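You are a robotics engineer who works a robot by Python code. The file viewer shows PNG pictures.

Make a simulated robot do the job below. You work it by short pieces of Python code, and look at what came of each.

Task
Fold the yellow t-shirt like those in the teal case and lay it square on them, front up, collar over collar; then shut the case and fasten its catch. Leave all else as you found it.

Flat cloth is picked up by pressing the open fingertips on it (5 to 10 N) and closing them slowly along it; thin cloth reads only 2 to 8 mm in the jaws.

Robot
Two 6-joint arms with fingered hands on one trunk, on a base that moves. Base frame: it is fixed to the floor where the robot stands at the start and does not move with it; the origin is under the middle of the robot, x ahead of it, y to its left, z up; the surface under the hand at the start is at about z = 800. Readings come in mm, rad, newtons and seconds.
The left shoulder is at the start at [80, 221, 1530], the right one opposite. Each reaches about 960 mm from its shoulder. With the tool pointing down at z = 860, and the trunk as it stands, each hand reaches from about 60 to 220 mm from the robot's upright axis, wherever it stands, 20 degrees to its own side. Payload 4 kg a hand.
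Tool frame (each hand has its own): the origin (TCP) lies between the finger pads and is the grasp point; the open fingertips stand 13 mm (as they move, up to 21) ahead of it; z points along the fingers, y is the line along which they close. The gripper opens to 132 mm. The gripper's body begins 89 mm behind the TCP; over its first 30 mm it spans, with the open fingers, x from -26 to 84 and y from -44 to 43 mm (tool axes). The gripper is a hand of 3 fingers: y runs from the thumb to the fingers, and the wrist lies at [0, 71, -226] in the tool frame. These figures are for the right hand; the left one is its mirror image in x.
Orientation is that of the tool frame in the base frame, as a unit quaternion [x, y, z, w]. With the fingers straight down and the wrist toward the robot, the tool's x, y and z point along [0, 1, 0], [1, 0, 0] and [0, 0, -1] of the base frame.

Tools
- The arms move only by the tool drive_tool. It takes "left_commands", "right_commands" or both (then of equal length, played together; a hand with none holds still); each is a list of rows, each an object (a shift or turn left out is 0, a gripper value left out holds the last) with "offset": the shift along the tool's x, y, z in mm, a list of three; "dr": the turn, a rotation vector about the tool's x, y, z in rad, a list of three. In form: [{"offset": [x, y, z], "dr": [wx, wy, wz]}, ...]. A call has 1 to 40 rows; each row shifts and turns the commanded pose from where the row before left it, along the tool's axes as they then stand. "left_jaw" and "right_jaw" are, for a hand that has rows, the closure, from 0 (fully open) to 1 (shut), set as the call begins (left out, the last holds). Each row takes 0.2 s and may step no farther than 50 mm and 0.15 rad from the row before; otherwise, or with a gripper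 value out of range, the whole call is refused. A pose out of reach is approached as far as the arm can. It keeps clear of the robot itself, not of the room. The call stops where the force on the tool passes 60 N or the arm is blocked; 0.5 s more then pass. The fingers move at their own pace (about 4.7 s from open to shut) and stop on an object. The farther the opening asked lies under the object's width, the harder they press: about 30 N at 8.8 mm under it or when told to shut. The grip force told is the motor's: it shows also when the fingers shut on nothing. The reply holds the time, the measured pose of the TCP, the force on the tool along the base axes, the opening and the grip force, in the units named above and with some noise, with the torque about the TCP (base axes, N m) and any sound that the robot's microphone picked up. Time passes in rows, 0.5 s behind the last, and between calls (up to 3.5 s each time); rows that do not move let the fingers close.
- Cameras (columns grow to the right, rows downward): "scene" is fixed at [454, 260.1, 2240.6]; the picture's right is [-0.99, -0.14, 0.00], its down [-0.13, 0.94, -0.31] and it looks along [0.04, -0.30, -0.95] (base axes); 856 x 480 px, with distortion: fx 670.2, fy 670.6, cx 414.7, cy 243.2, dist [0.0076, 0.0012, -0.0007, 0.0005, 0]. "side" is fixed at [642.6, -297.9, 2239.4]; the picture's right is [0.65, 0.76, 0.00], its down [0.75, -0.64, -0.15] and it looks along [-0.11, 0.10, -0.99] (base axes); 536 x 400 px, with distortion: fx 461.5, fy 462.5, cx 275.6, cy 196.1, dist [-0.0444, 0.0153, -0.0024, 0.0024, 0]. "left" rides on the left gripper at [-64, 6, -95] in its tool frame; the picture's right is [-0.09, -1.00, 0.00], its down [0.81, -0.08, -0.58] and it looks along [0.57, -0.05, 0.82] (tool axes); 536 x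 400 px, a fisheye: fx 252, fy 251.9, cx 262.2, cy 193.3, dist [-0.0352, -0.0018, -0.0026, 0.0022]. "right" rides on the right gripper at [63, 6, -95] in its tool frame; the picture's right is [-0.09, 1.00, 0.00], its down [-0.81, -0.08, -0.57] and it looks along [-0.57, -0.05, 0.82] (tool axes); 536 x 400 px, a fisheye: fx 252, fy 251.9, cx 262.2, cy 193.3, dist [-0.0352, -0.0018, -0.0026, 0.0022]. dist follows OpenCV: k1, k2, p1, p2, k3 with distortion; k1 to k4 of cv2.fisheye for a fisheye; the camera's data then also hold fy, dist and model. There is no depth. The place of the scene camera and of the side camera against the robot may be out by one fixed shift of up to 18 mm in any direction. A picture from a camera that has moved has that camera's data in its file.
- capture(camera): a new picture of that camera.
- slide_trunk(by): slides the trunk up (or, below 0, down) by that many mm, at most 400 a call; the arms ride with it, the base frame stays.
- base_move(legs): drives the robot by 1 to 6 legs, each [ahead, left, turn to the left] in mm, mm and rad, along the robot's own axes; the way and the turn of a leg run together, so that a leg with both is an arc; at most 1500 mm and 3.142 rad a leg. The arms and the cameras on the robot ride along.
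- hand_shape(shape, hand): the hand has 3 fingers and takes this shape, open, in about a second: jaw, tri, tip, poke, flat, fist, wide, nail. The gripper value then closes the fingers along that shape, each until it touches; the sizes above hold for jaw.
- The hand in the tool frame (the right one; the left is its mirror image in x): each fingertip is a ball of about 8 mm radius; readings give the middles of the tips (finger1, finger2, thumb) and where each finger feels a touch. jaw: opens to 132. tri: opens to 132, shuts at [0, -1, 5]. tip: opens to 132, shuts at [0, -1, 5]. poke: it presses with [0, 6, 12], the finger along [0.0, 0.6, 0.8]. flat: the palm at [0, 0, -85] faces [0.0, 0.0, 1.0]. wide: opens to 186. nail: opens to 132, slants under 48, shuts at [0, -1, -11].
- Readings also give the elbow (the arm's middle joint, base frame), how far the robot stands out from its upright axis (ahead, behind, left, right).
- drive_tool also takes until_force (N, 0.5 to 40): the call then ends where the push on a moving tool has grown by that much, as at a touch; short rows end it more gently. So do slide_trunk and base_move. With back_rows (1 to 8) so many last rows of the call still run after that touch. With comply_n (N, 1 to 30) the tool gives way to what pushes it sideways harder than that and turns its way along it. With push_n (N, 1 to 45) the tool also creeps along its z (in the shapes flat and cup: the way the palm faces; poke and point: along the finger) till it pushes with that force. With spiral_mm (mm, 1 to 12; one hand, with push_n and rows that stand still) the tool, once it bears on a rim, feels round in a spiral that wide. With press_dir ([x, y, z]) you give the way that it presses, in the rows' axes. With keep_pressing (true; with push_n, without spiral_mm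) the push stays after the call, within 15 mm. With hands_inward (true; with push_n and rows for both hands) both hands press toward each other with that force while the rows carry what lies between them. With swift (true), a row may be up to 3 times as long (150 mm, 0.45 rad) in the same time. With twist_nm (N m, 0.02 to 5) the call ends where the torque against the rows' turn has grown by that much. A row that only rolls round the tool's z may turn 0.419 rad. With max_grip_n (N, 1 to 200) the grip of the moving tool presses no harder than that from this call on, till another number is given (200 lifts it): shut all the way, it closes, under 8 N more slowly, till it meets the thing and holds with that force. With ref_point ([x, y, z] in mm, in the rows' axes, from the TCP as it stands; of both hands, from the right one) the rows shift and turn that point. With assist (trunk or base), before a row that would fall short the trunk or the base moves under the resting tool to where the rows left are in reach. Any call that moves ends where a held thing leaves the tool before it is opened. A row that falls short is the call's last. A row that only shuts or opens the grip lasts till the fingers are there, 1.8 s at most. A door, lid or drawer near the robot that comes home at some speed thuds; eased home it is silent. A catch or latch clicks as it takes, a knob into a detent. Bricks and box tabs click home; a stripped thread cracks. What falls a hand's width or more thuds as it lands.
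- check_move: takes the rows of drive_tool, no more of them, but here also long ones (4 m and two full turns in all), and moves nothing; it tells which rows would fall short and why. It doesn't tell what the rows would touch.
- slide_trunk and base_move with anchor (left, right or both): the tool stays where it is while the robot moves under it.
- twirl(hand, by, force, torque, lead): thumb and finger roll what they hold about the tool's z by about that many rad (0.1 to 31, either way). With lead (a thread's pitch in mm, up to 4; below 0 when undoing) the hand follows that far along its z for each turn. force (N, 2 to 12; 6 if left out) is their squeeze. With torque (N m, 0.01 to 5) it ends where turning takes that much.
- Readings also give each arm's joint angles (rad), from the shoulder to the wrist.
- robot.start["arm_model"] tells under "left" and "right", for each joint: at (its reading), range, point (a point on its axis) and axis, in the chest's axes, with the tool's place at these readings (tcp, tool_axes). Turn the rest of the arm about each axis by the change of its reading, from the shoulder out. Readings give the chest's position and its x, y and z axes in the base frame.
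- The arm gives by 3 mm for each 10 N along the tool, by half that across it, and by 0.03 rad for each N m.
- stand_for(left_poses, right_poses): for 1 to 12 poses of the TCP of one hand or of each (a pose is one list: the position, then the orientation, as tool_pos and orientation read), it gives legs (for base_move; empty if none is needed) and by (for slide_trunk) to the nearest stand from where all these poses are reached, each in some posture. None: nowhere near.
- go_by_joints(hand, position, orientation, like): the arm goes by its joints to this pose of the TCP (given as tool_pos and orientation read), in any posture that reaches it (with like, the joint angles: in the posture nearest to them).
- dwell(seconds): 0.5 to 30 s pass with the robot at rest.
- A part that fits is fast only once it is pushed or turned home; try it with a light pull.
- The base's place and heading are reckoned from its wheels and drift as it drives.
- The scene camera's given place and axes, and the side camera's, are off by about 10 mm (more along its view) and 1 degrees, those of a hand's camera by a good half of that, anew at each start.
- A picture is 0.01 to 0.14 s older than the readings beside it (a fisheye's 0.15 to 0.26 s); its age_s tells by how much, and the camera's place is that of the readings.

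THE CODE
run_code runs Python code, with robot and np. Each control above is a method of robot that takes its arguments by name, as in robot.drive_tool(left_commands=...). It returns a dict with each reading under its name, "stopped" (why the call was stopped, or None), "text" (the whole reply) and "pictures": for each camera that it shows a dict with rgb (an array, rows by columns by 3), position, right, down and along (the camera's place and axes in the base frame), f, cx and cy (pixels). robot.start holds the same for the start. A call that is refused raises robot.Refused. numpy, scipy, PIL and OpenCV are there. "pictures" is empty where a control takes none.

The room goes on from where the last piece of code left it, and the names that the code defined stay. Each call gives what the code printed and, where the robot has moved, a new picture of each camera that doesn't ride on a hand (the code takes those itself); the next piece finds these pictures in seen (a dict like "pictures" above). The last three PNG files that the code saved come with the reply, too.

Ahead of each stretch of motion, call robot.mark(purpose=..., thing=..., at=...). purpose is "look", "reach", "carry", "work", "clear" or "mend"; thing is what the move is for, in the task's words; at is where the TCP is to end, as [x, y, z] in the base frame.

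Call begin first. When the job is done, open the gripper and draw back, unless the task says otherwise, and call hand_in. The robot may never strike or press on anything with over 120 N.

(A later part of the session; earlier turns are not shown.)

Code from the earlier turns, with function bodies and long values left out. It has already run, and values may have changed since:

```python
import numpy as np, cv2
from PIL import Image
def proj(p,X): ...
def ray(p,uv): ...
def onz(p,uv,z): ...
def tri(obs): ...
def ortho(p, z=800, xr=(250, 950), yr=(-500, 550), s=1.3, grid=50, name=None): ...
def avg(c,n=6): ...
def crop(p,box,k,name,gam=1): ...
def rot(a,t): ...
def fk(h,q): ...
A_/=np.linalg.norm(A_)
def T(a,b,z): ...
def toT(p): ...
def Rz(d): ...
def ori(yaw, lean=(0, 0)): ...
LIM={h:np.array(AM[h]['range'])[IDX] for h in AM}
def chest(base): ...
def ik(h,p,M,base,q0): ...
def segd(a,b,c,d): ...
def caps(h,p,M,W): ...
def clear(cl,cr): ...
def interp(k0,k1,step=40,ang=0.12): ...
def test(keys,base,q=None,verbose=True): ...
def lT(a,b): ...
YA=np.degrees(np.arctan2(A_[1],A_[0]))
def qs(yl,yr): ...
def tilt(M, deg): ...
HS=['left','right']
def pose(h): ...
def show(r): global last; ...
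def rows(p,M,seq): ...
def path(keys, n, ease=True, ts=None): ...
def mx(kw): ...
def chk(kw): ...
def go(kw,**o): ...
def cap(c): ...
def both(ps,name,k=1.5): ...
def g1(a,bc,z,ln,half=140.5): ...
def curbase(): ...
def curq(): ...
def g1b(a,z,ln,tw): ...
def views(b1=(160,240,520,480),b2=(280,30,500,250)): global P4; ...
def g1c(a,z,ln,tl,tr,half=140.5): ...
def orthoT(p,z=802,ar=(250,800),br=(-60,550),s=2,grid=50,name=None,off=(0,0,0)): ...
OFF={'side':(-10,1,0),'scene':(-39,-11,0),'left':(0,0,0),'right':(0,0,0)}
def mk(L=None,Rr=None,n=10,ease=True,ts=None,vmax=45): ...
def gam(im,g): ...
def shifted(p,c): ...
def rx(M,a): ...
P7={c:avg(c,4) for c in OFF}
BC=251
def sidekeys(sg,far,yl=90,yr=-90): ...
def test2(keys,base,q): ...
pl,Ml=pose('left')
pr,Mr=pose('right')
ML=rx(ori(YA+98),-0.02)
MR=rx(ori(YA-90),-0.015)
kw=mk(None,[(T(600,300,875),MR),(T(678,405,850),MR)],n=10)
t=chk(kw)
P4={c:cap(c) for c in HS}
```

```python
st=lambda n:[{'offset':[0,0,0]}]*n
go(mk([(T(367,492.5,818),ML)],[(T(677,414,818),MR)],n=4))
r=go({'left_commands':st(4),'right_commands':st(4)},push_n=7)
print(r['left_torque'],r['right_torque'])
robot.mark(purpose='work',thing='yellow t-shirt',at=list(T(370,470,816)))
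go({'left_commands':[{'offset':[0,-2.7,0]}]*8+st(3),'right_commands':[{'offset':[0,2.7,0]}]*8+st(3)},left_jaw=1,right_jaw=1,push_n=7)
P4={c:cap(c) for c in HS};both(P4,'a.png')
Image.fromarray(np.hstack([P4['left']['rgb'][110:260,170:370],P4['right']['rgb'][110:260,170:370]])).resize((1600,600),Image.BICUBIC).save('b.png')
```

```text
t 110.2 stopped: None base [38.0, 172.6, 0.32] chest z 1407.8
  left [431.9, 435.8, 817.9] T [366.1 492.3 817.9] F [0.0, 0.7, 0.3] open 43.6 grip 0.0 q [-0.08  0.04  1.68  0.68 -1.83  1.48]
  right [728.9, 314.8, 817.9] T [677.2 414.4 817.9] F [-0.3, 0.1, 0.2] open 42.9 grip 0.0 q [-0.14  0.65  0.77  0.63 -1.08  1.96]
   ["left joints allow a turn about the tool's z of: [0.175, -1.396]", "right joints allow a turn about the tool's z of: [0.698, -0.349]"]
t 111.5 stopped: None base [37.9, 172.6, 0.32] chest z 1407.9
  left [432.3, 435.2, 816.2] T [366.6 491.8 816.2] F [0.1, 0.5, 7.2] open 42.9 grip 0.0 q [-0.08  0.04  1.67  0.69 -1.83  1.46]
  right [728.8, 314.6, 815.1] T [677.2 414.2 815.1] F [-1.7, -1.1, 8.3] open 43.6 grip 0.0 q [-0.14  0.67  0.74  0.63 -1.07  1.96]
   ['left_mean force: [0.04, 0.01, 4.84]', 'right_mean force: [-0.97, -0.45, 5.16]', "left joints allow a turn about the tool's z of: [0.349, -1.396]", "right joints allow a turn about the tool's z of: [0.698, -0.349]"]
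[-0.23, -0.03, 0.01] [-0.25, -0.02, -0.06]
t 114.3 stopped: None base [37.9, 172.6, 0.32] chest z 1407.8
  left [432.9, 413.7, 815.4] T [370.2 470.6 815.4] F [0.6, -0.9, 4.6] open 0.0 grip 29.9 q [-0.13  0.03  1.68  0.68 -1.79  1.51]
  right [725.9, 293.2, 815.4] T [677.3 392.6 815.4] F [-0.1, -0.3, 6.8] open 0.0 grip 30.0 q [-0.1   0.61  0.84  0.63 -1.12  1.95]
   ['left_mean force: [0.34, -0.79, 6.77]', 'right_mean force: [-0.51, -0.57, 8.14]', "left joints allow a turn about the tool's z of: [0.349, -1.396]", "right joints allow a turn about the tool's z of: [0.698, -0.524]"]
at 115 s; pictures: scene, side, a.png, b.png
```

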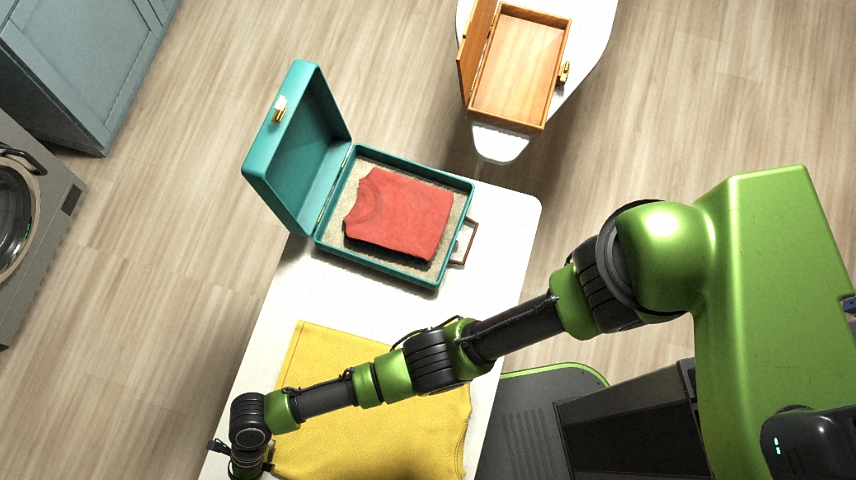

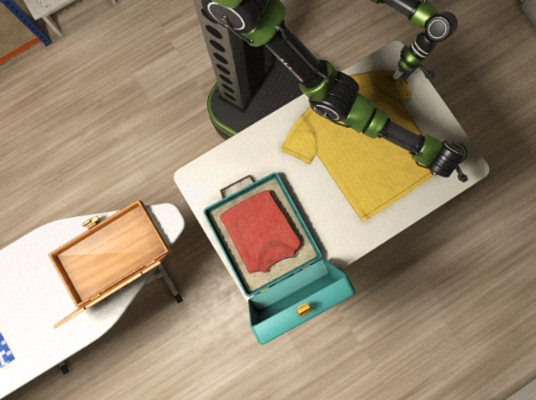

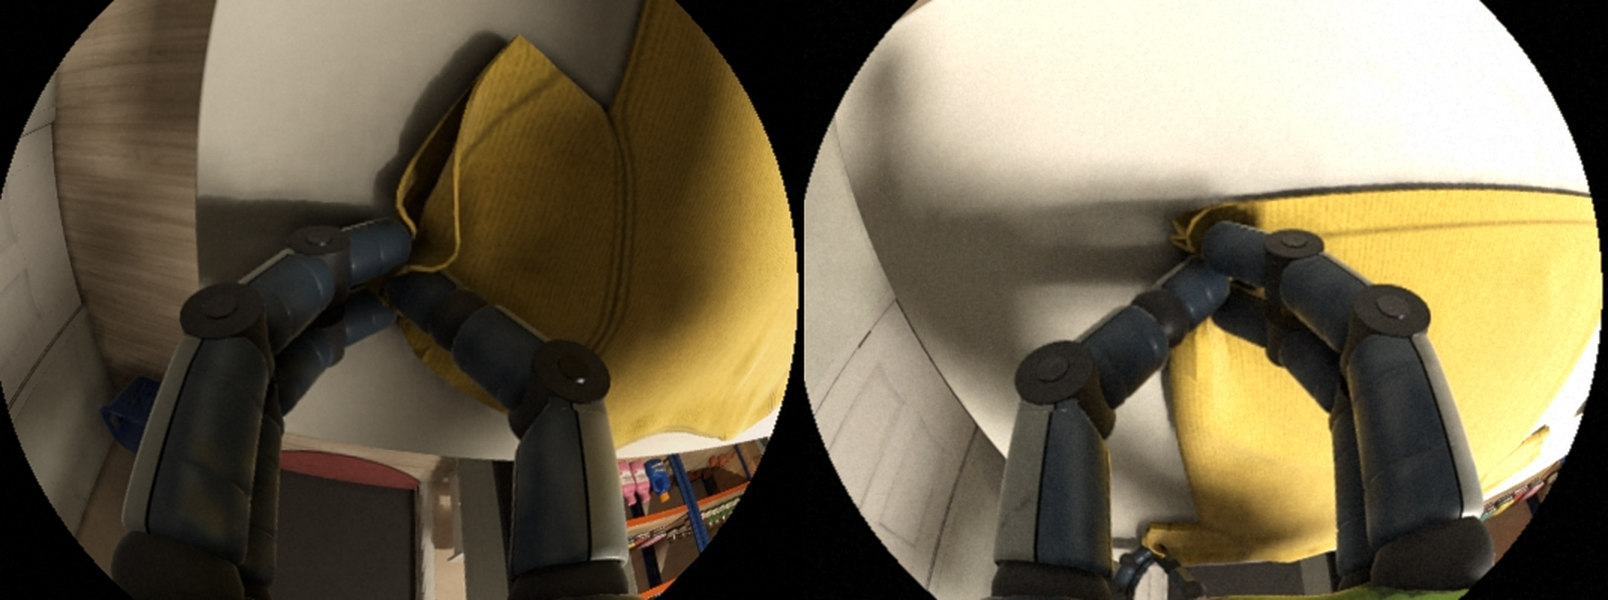

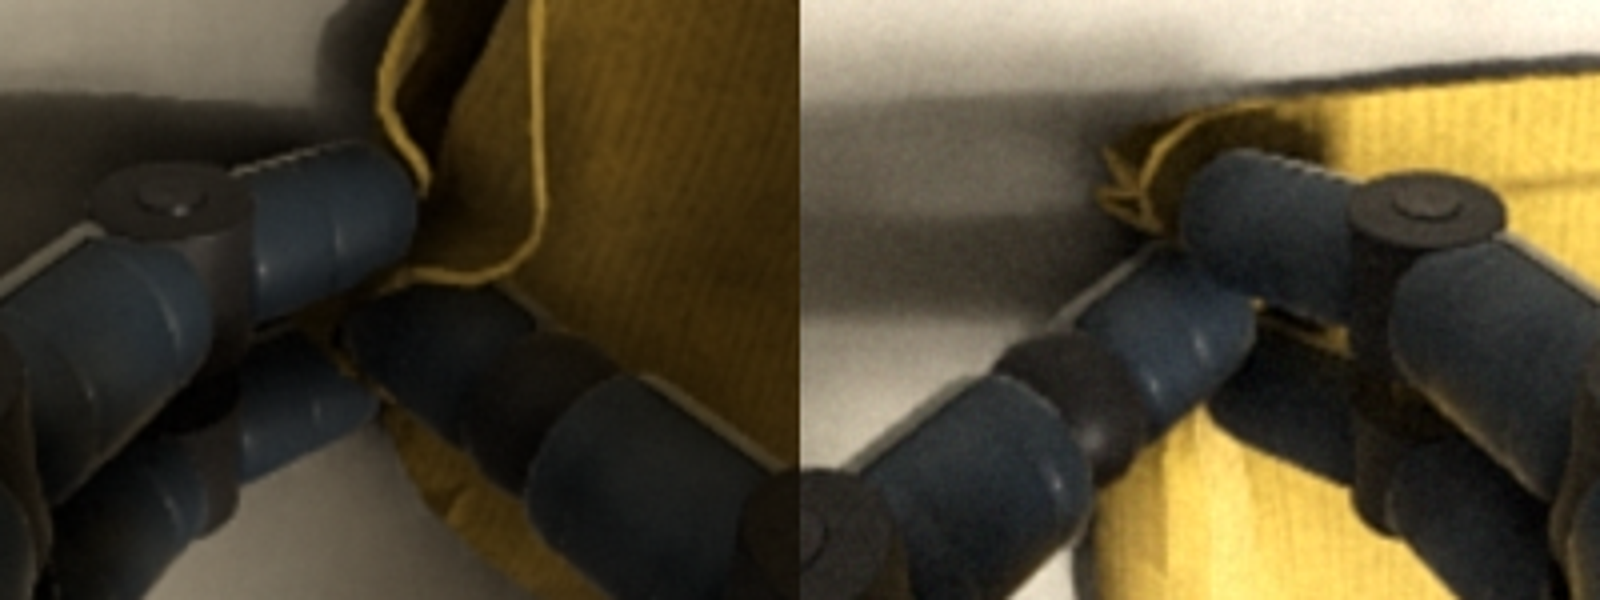

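```python
def leanb(M,deg): return rot(A_,np.radians(deg))@M   # positive: fingers point to +b
def arc(a,b0,b1,z0,z1,H,ts):
    return [T(a,(b0+b1)/2+(b0-b1)/2*np.cos(t),z0+(z1-z0)*t/np.pi+H*np.sin(t)) for t in ts]
ts_=np.linspace(0,np.pi,9)[1:]
AL=[(p,leanb(ML,12*t/np.pi)) for p,t in zip(arc(370,470,218,815,828,92,ts_),ts_)]
AR=[(p,leanb(MR,28*t/np.pi)) for p,t in zip(arc(677,392,294,815,830,36,ts_),ts_)]
test([[pose('left'),pose('right')]]+[list(k) for k in zip(AL,AR)],curbase(),curq())
t=chk(mk(AL,AR,n=24,ts=range(9)))
assert 'every row' in t
robot.mark(purpose='work',thing='yellow t-shirt',at=list(AL[-1][0]))
go(mk(AL[:4],AR[:4],n=10,ts=range(5)))
views((200,240,560,480),(260,20,480,240))
```

```text
err 0 margin 0.21 clear 192 L [-0.14  0.03  1.68  0.68 -1.8   1.51] R [-0.1   0.61  0.85  0.63 -1.13  1.95]
err 0 margin 0.15 clear 191 L [-0.18  0.02  1.8   0.68 -1.86  1.61] R [-0.07  0.56  0.95  0.68 -1.17  1.95]
err 0 margin 0.12 clear 189 L [-0.26  0.02  1.9   0.66 -1.88  1.73] R [-0.04  0.52  1.06  0.74 -1.22  1.93]
err 0 margin 0.14 clear 164 L [-0.38  0.02  1.97  0.63 -1.87  1.86] R [ 0.01  0.47  1.14  0.8  -1.26  1.91]
err 0 margin 0.18 clear 132 L [-0.53  0.03  1.99  0.58 -1.83  1.98] R [ 0.06  0.43  1.2   0.87 -1.29  1.86]
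err 0 margin 0.25 clear 100 L [-0.67  0.04  1.96  0.52 -1.75  2.08] R [ 0.12  0.39  1.23  0.95 -1.31  1.81]
err 0 margin 0.34 clear 76 L [-0.79  0.06  1.89  0.45 -1.66  2.14] R [ 0.17  0.37  1.22  1.03 -1.33  1.74]
err 0 margin 0.44 clear 64 L [-0.87  0.08  1.79  0.41 -1.57  2.17] R [ 0.21  0.36  1.18  1.1  -1.33  1.66]
err 0 margin 0.53 clear 56 L [-0.9   0.08  1.68  0.38 -1.48  2.16] R [ 0.24  0.36  1.12  1.18 -1.33  1.57]
[(np.float64(24.7), np.float64(0.013)), (np.float64(9.7), np.float64(0.03))] every row is in reach
left fingertips at the last pose, as now bent (base frame): [[409.0, 168.0, 822.0], [385.0, 170.0, 821.0], [397.0, 159.0, 822.0]]
right fingertips at the last pose, as now bent (base frame): [[723.0, 192.0, 820.0], [699.0, 194.0, 820.0], [712.0, 200.0, 825.0]]
t 119.6 stopped: None base [37.9, 172.6, 0.32] chest z 1407.8
  left [413.8, 289.0, 911.9] T [368.9 344.5 911.9] F [-0.4, 1.3, -0.2] open 0.0 grip 29.8 q [-0.52  0.02  2.    0.58 -1.82  1.97]
  right [717.6, 244.0, 855.1] T [676.  342.7 855.1] F [0.4, 0.5, 0.4] open 0.0 grip 29.7 q [ 0.06  0.42  1.2   0.87 -1.29  1.86]
   ["left joints allow a turn about the tool's z of: [0.175, -1.047]", "right joints allow a turn about the tool's z of: [0.873, -5.061]"]
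at 120 s; pictures: scene, side, a.png, b.png, c.png
```

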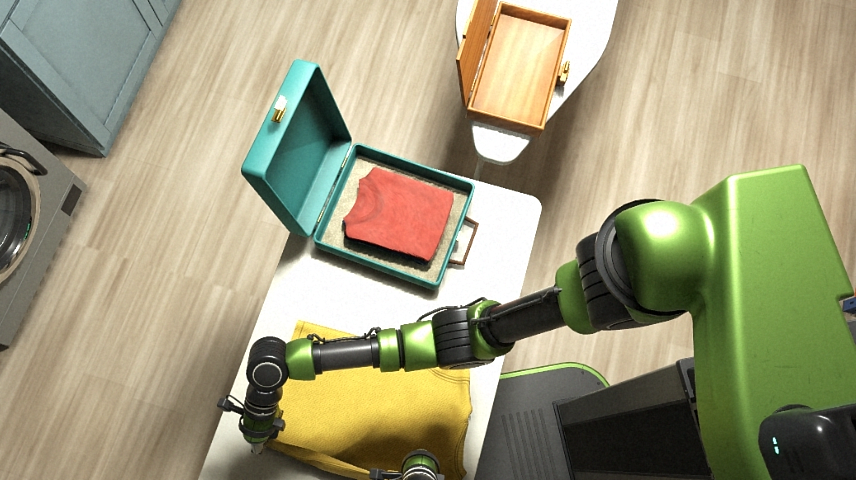

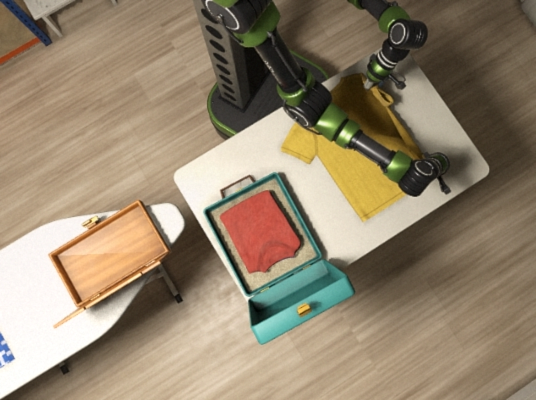

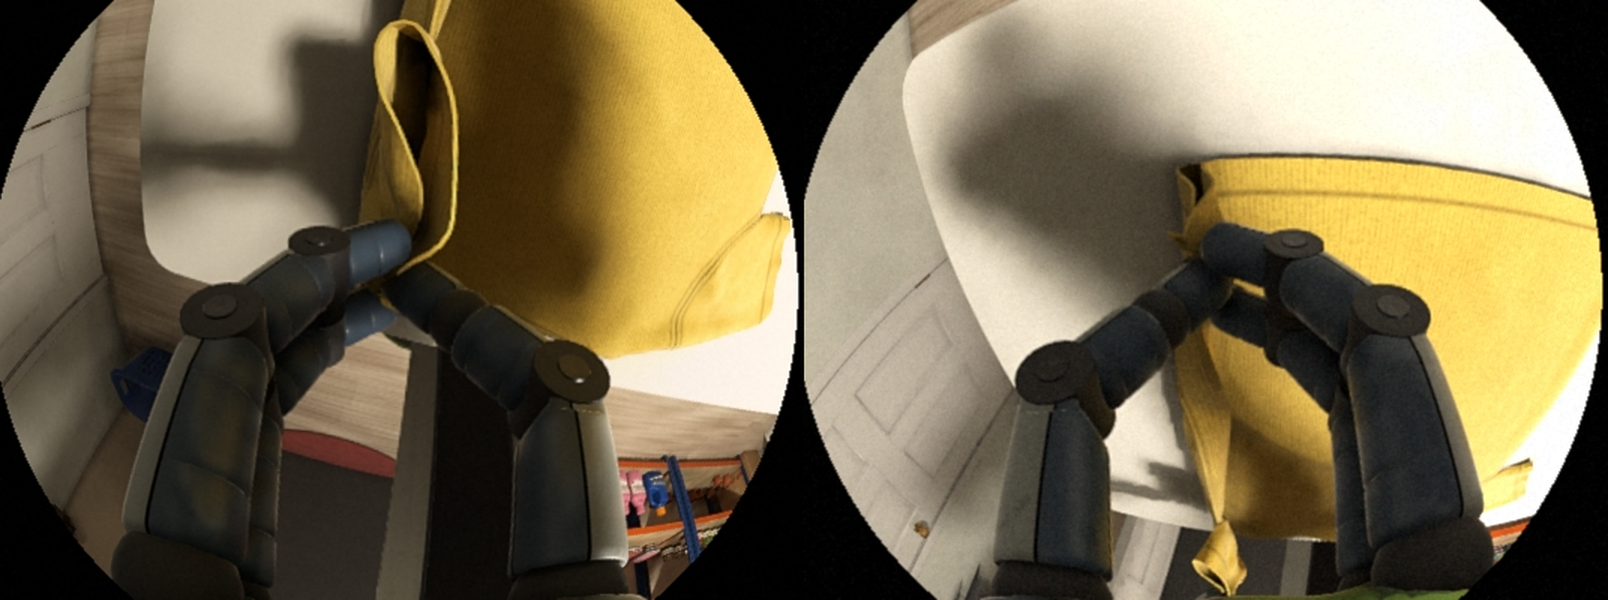

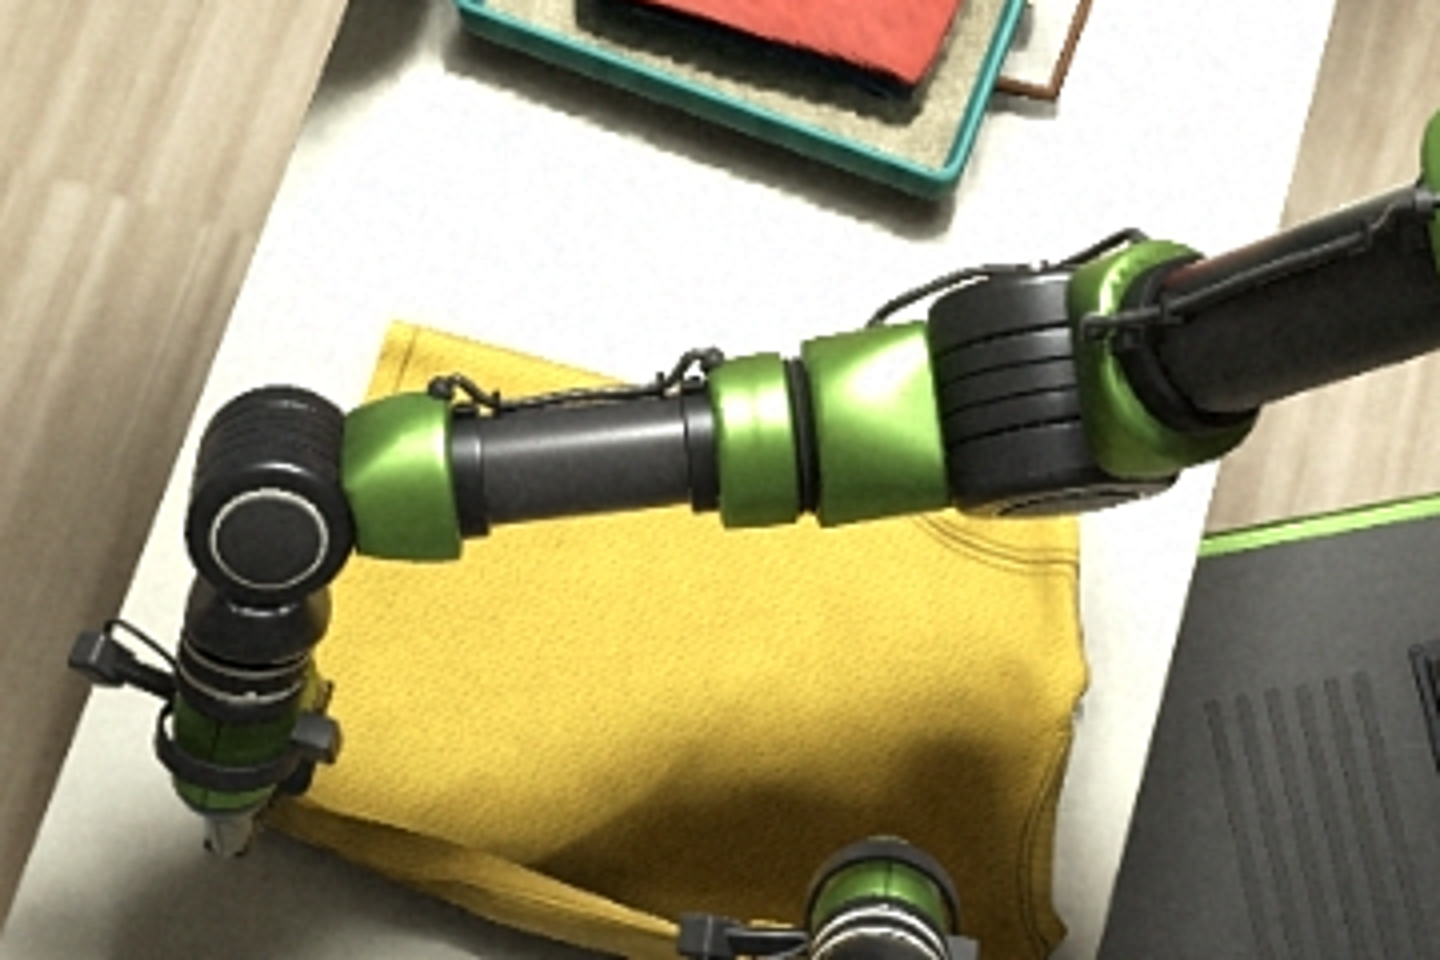

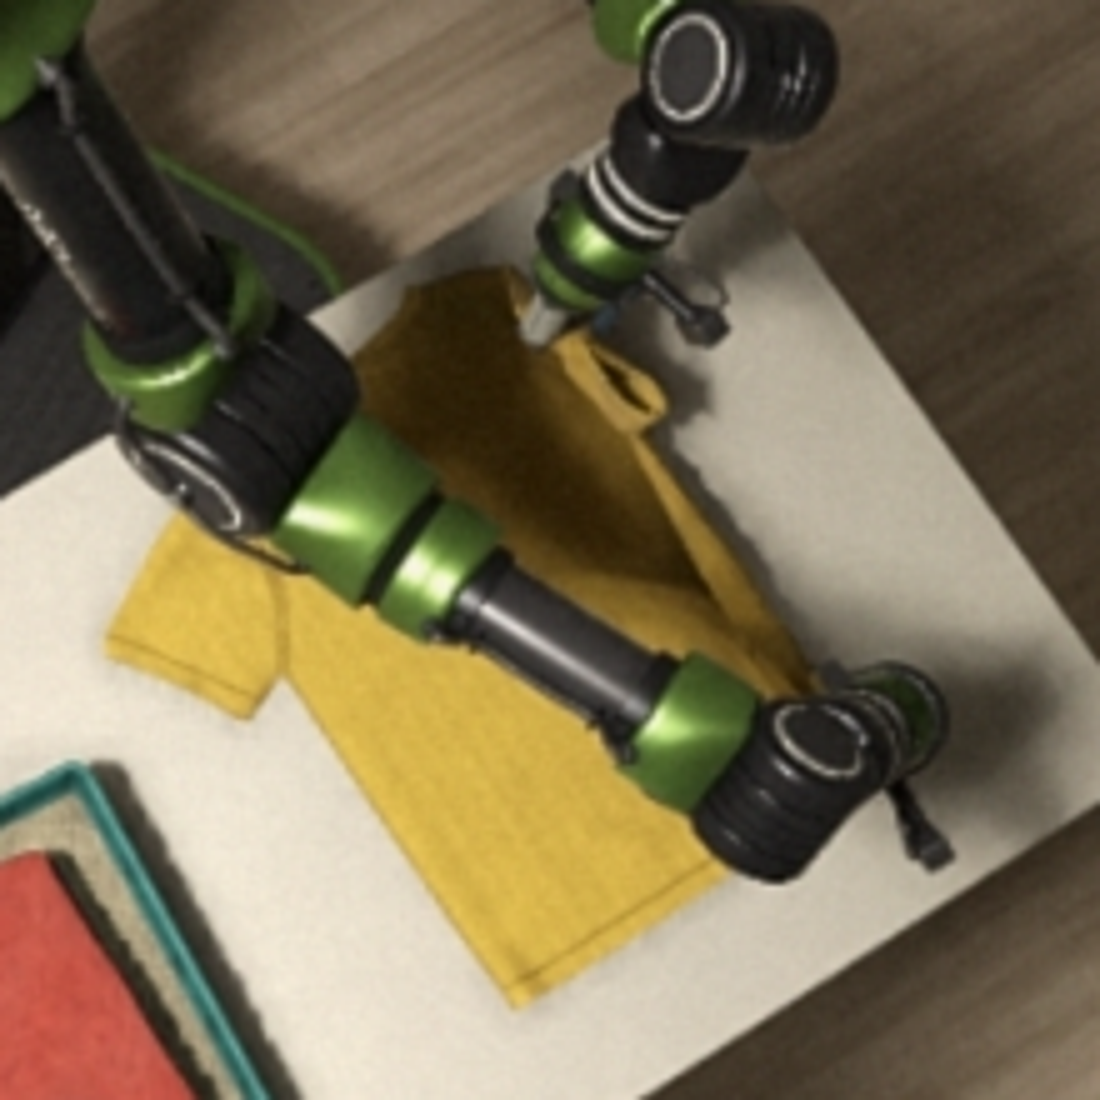

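```python
go(mk(AL[4:],AR[4:],n=10,ts=range(5)))
P4={c:cap(c) for c in OFF};both(P4,'a.png')
OFF['side']=(-10.6,-3,0)
Image.fromarray(np.hstack([orthoT(P4['left'],808,(250,480),(150,400),3,25),orthoT(P4['right'],808,(530,760),(150,400),3,25)])).save('b.png')
Image.fromarray(np.hstack([orthoT(P4[c],806,(240,740),(-20,400),1.9,off=OFF[c]) for c in ['side','scene']])).save('c.png')
```

```text
t 122.4 stopped: None base [37.9, 172.6, 0.32] chest z 1407.8
  left [397.6, 164.3, 826.8] T [370.5 218.7 826.8] F [0.8, 0.7, 1.1] open 0.0 grip 29.2 q [-0.9   0.08  1.68  0.37 -1.48  2.15]
  right [712.6, 195.4, 830.6] T [677.9 293.9 830.6] F [0.3, 0.1, 1.2] open 0.0 grip 30.0 q [ 0.23  0.36  1.12  1.18 -1.32  1.57]
   ["left joints allow a turn about the tool's z of: [0.873, -0.698]", "right joints allow a turn about the tool's z of: [1.047, -4.887]"]
at 122 s; pictures: scene, side, a.png, b.png, c.png
```

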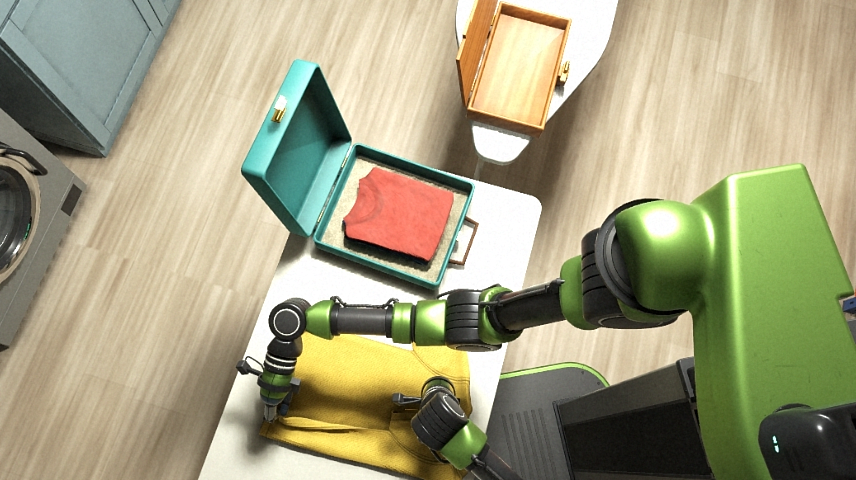

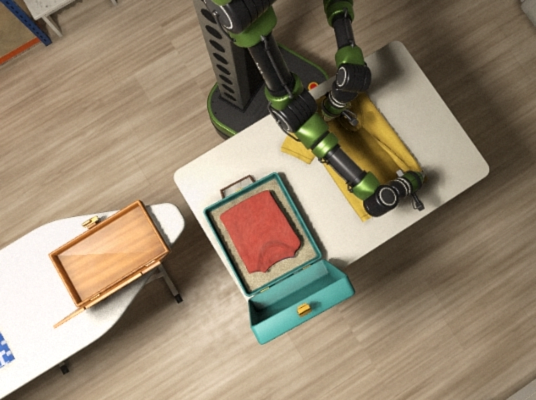

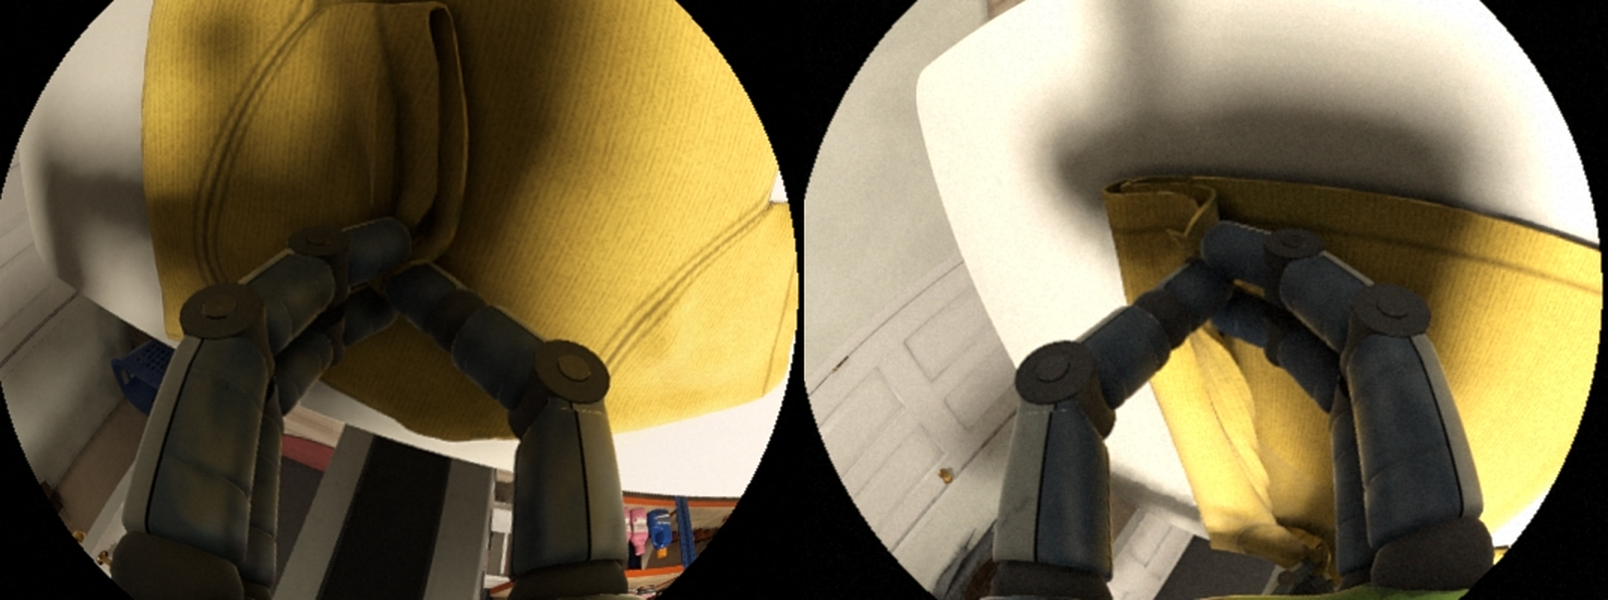

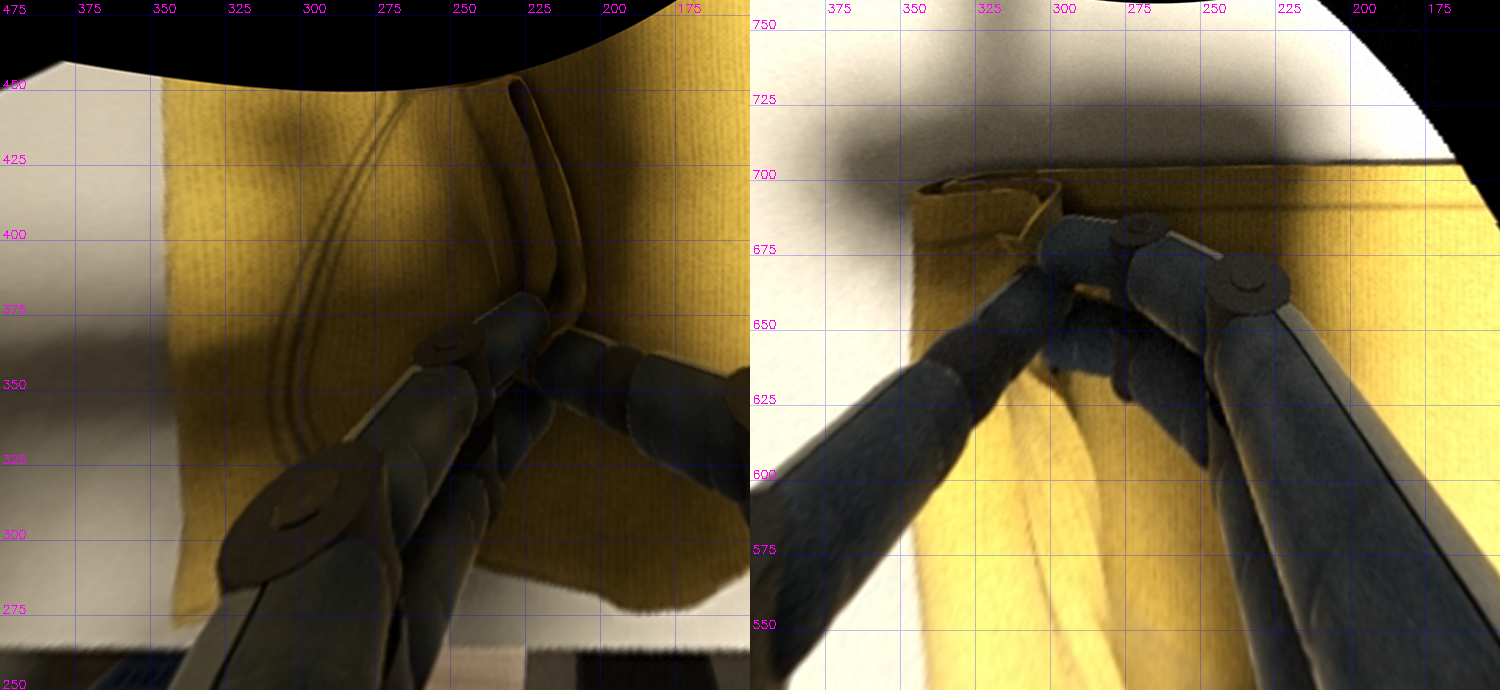

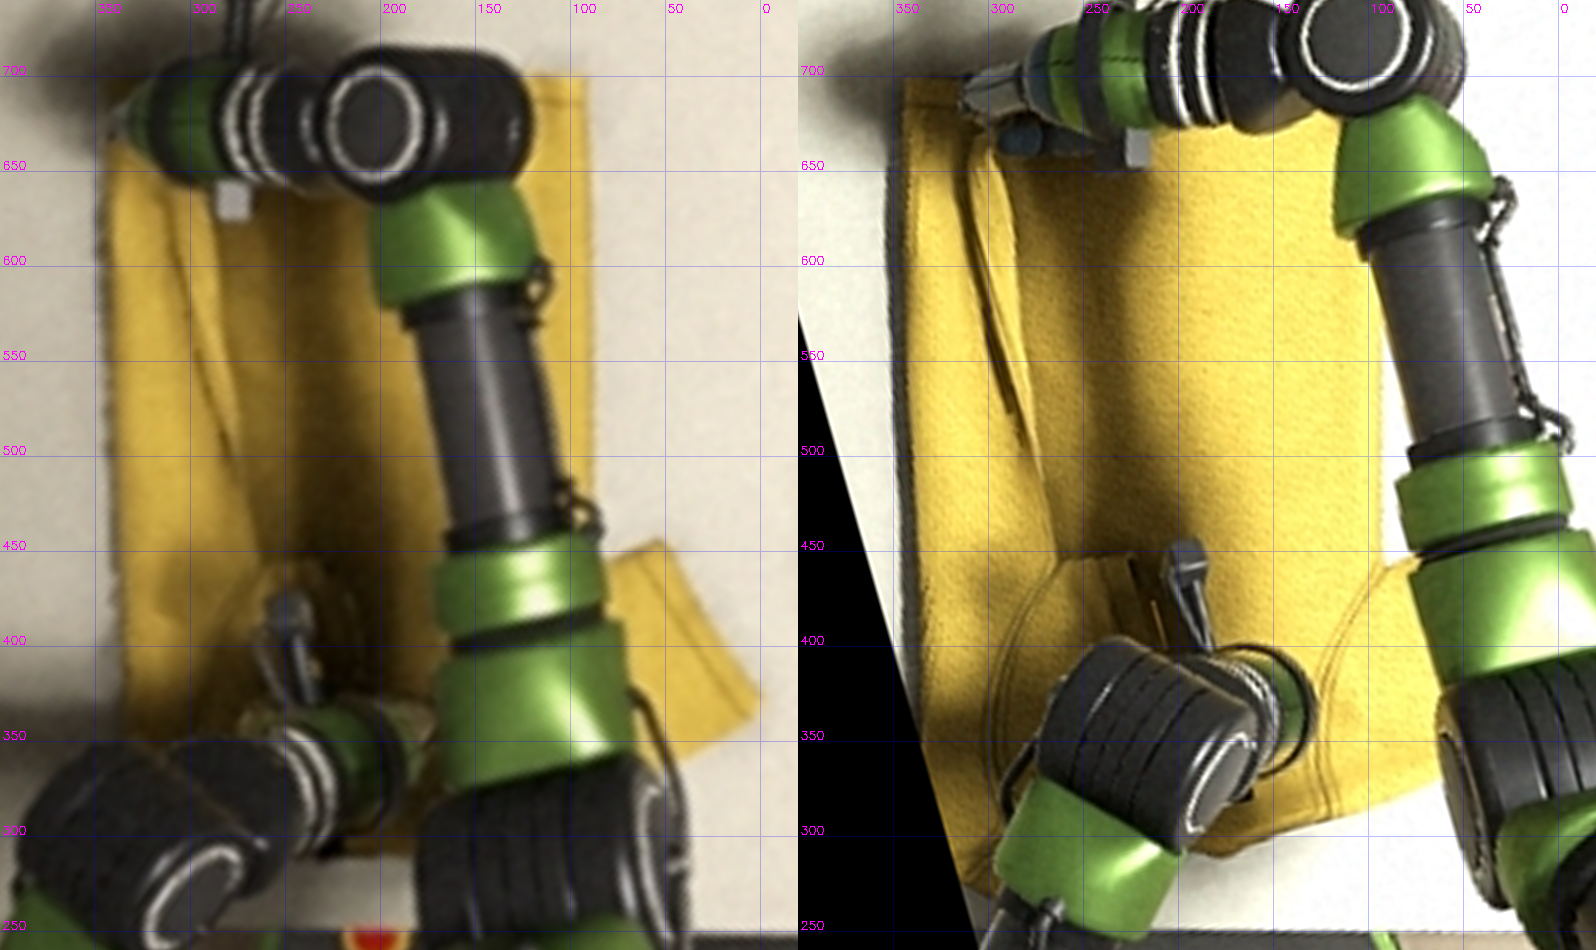

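```python
pl,Ml=pose('left');pr,Mr=pose('right')
go(mk(None,[(pr+T(0,-8,0),Mr)],n=2))
robot.mark(purpose='clear',thing='yellow t-shirt',at=list(T(372,150,870)))
pl,Ml=pose('left');pr,Mr=pose('right')
L=[(pl+T(0,-2,1),Ml),(pl+T(0,-12,2),leanb(ML,6)),(pl+T(0,-45,3),ML),(pl+T(0,-70,45),ML)]
Rr=[(pr+T(0,-2,2),Mr),(pr+T(0,-12,3),leanb(MR,15)),(pr+T(0,-45,1),MR),(pr+T(0,-70,42),MR)]
kw=mk(L,Rr,n=16,ts=[0,3,7,12,16],ease=False);t=chk(kw)
assert 'every row' in t
go(kw,left_jaw=0.67,right_jaw=0.67)
views((200,240,560,480),(260,20,480,240))
```

```text
t 123.3 stopped: None base [37.9, 172.6, 0.321] chest z 1407.8
  left [397.5, 164.2, 826.9] T [370.4 218.6 826.9] F [0.3, 0.8, 0.9] open 0.0 grip 29.9 q [-0.9   0.08  1.68  0.38 -1.48  2.15]
  right [711.1, 187.7, 829.8] T [677.5 286.1 829.8] F [0.4, 0.6, 0.9] open 0.0 grip 29.8 q [ 0.25  0.35  1.13  1.18 -1.33  1.57]
   ["right joints allow a turn about the tool's z of: [1.047, -4.887]"]
[(np.float64(16.2), np.float64(0.027)), (np.float64(16.1), np.float64(0.057))] every row is in reach
left fingertips at the last pose, as now bent (base frame): [[399.0, 98.0, 867.0], [375.0, 99.0, 866.0], [387.0, 89.0, 869.0]]
right fingertips at the last pose, as now bent (base frame): [[712.0, 112.0, 867.0], [688.0, 115.0, 867.0], [701.0, 121.0, 868.0]]
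t 127.8 stopped: None base [37.9, 172.6, 0.321] chest z 1407.8
  left [387.7, 94.9, 871.9] T [370.4 148.6 871.9] F [-0.8, 0.2, -0.6] open 45.1 grip 0.1 q [-0.95  0.11  1.74  0.54 -1.44  2.24]
  right [701.4, 117.9, 871.7] T [677.8 215.6 871.7] F [-0.5, 0.5, -0.8] open 43.7 grip 0.0 q [ 0.19  0.35  1.42  0.65 -1.56  1.9 ]
   ["left joints allow a turn about the tool's z of: [0.873, -0.698]", "right joints allow a turn about the tool's z of: [0.698, -0.873]"]
at 128 s; pictures: scene, side, a.png, b.png, c.png
```

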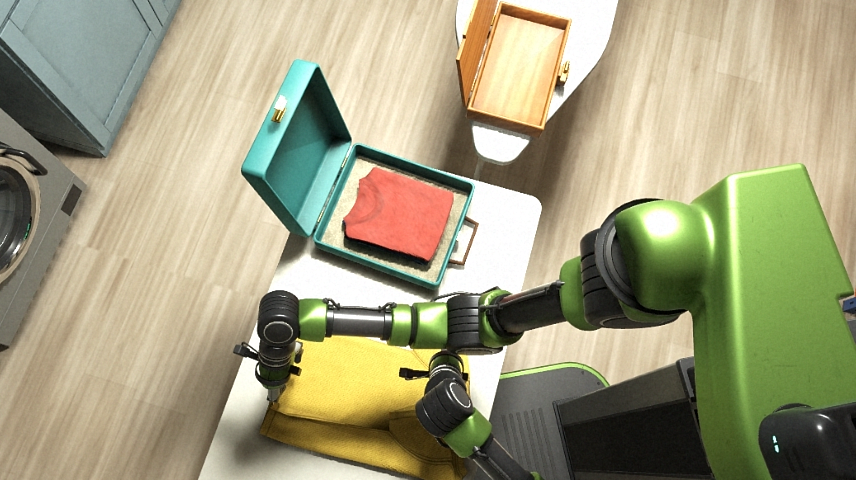

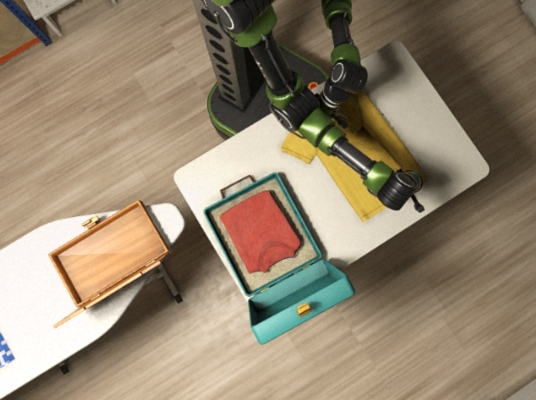

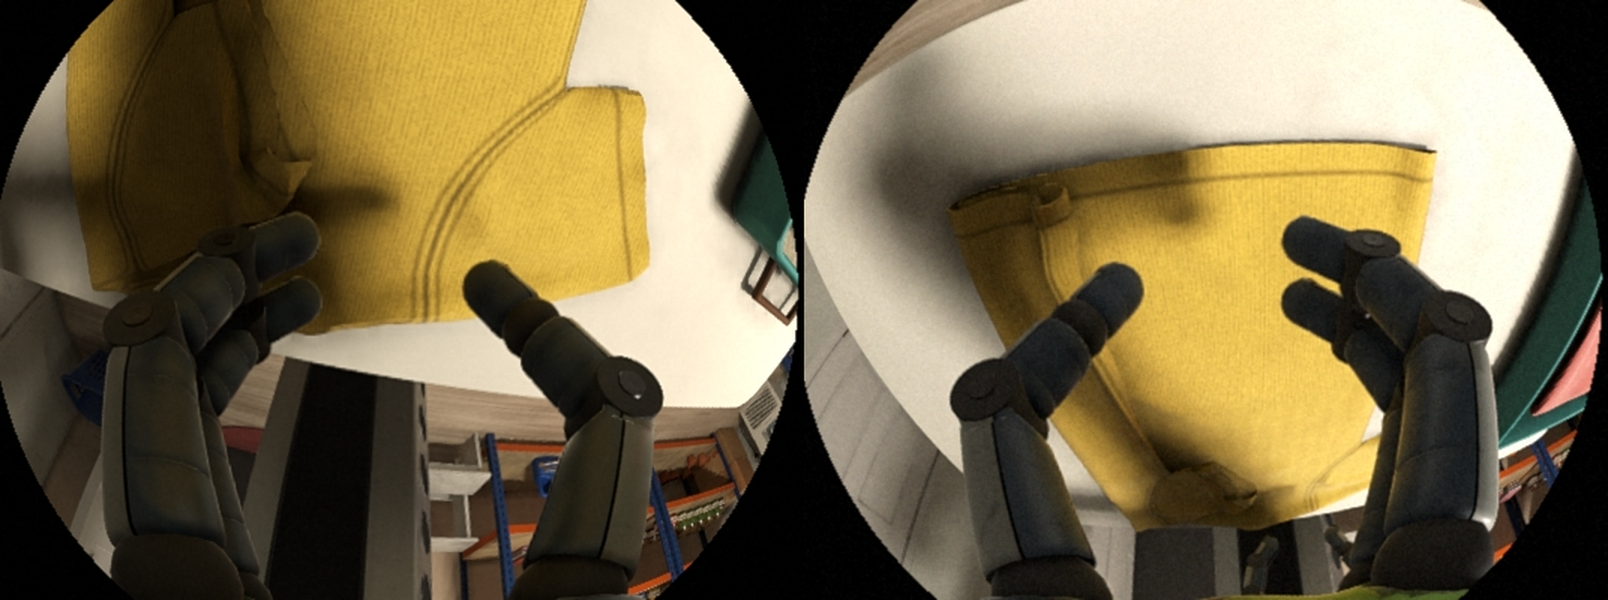

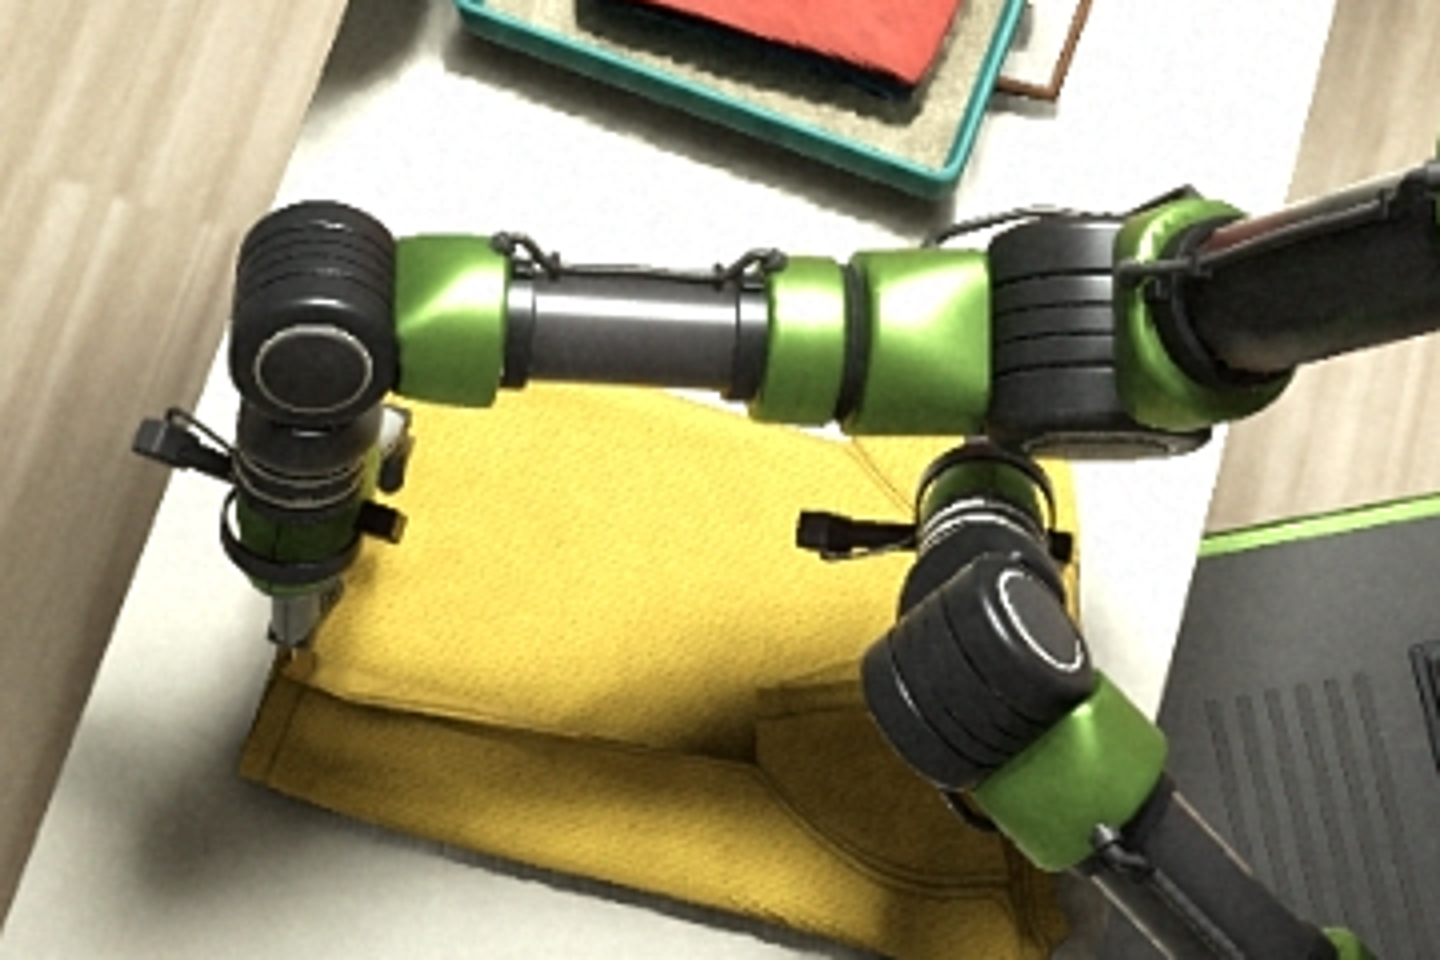

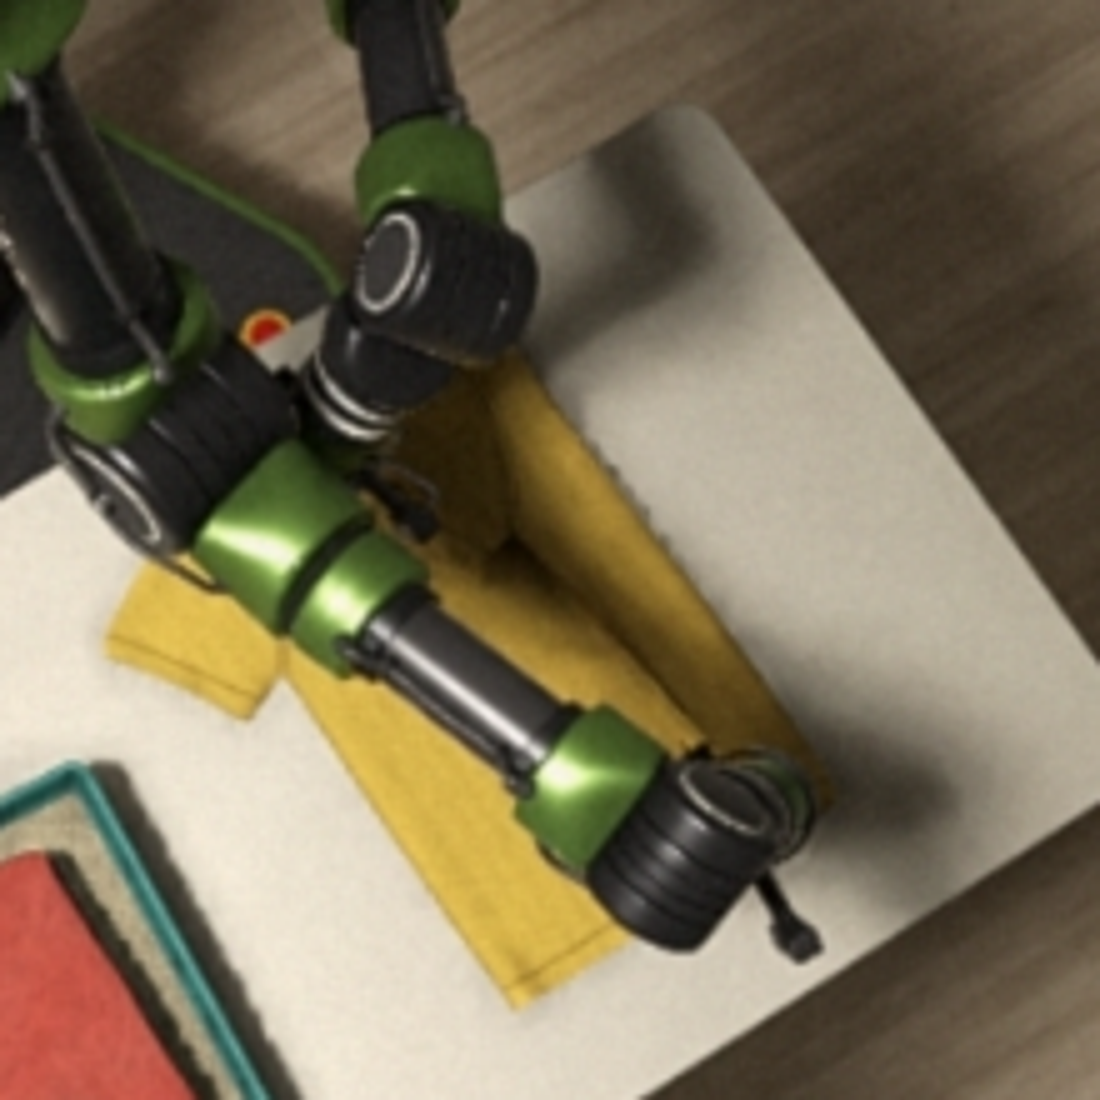

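```python
for base in [(38,172,18,-122),(25,60,18,-122),(10,50,18,-122),(10,30,18,-122),(20,50,10,-122),(0,60,14,-122)]:
    for yl in (90,75): print('right side R far',base,yl,test2(sidekeys(-1,'R',yl),base,curq()))
Image.fromarray(gam(np.hstack([orthoT(P4['left'],806,(250,480),(-20,360),2.2,25),orthoT(P4['right'],806,(530,760),(50,380),2.2,25)]),0.7)).save('a.png')
```

```text
right side R far (38, 172, 18, -122) 90 [0.03, 0.37, -54.84, 1.24]
right side R far (38, 172, 18, -122) 75 [0.08, 0.21, -52.9, 1.17]
right side R far (25, 60, 18, -122) 90 [0.06, 0.18, 12.94, 1.13]
right side R far (25, 60, 18, -122) 75 [0.04, 0.03, 9.95, 1.13]
right side R far (10, 50, 18, -122) 90 [0.06, 0.17, 19.24, 1.03]
right side R far (10, 50, 18, -122) 75 [0.06, 0.02, 15.02, 1.03]
right side R far (10, 30, 18, -122) 90 [0.07, 0.14, 31.05, 0.99]
right side R far (10, 30, 18, -122) 75 [0.07, -0.01, 24.55, 0.99]
right side R far (20, 50, 10, -122) 90 [0.05, 0.15, 30.83, 0.89]
right side R far (20, 50, 10, -122) 75 [0.03, -0.0, 24.38, 0.89]
right side R far (0, 60, 14, -122) 90 [0.19, 0.18, 20.77, 0.89]
right side R far (0, 60, 14, -122) 75 [0.19, 0.03, 16.21, 0.89]
at 128 s; pictures: a.png
```

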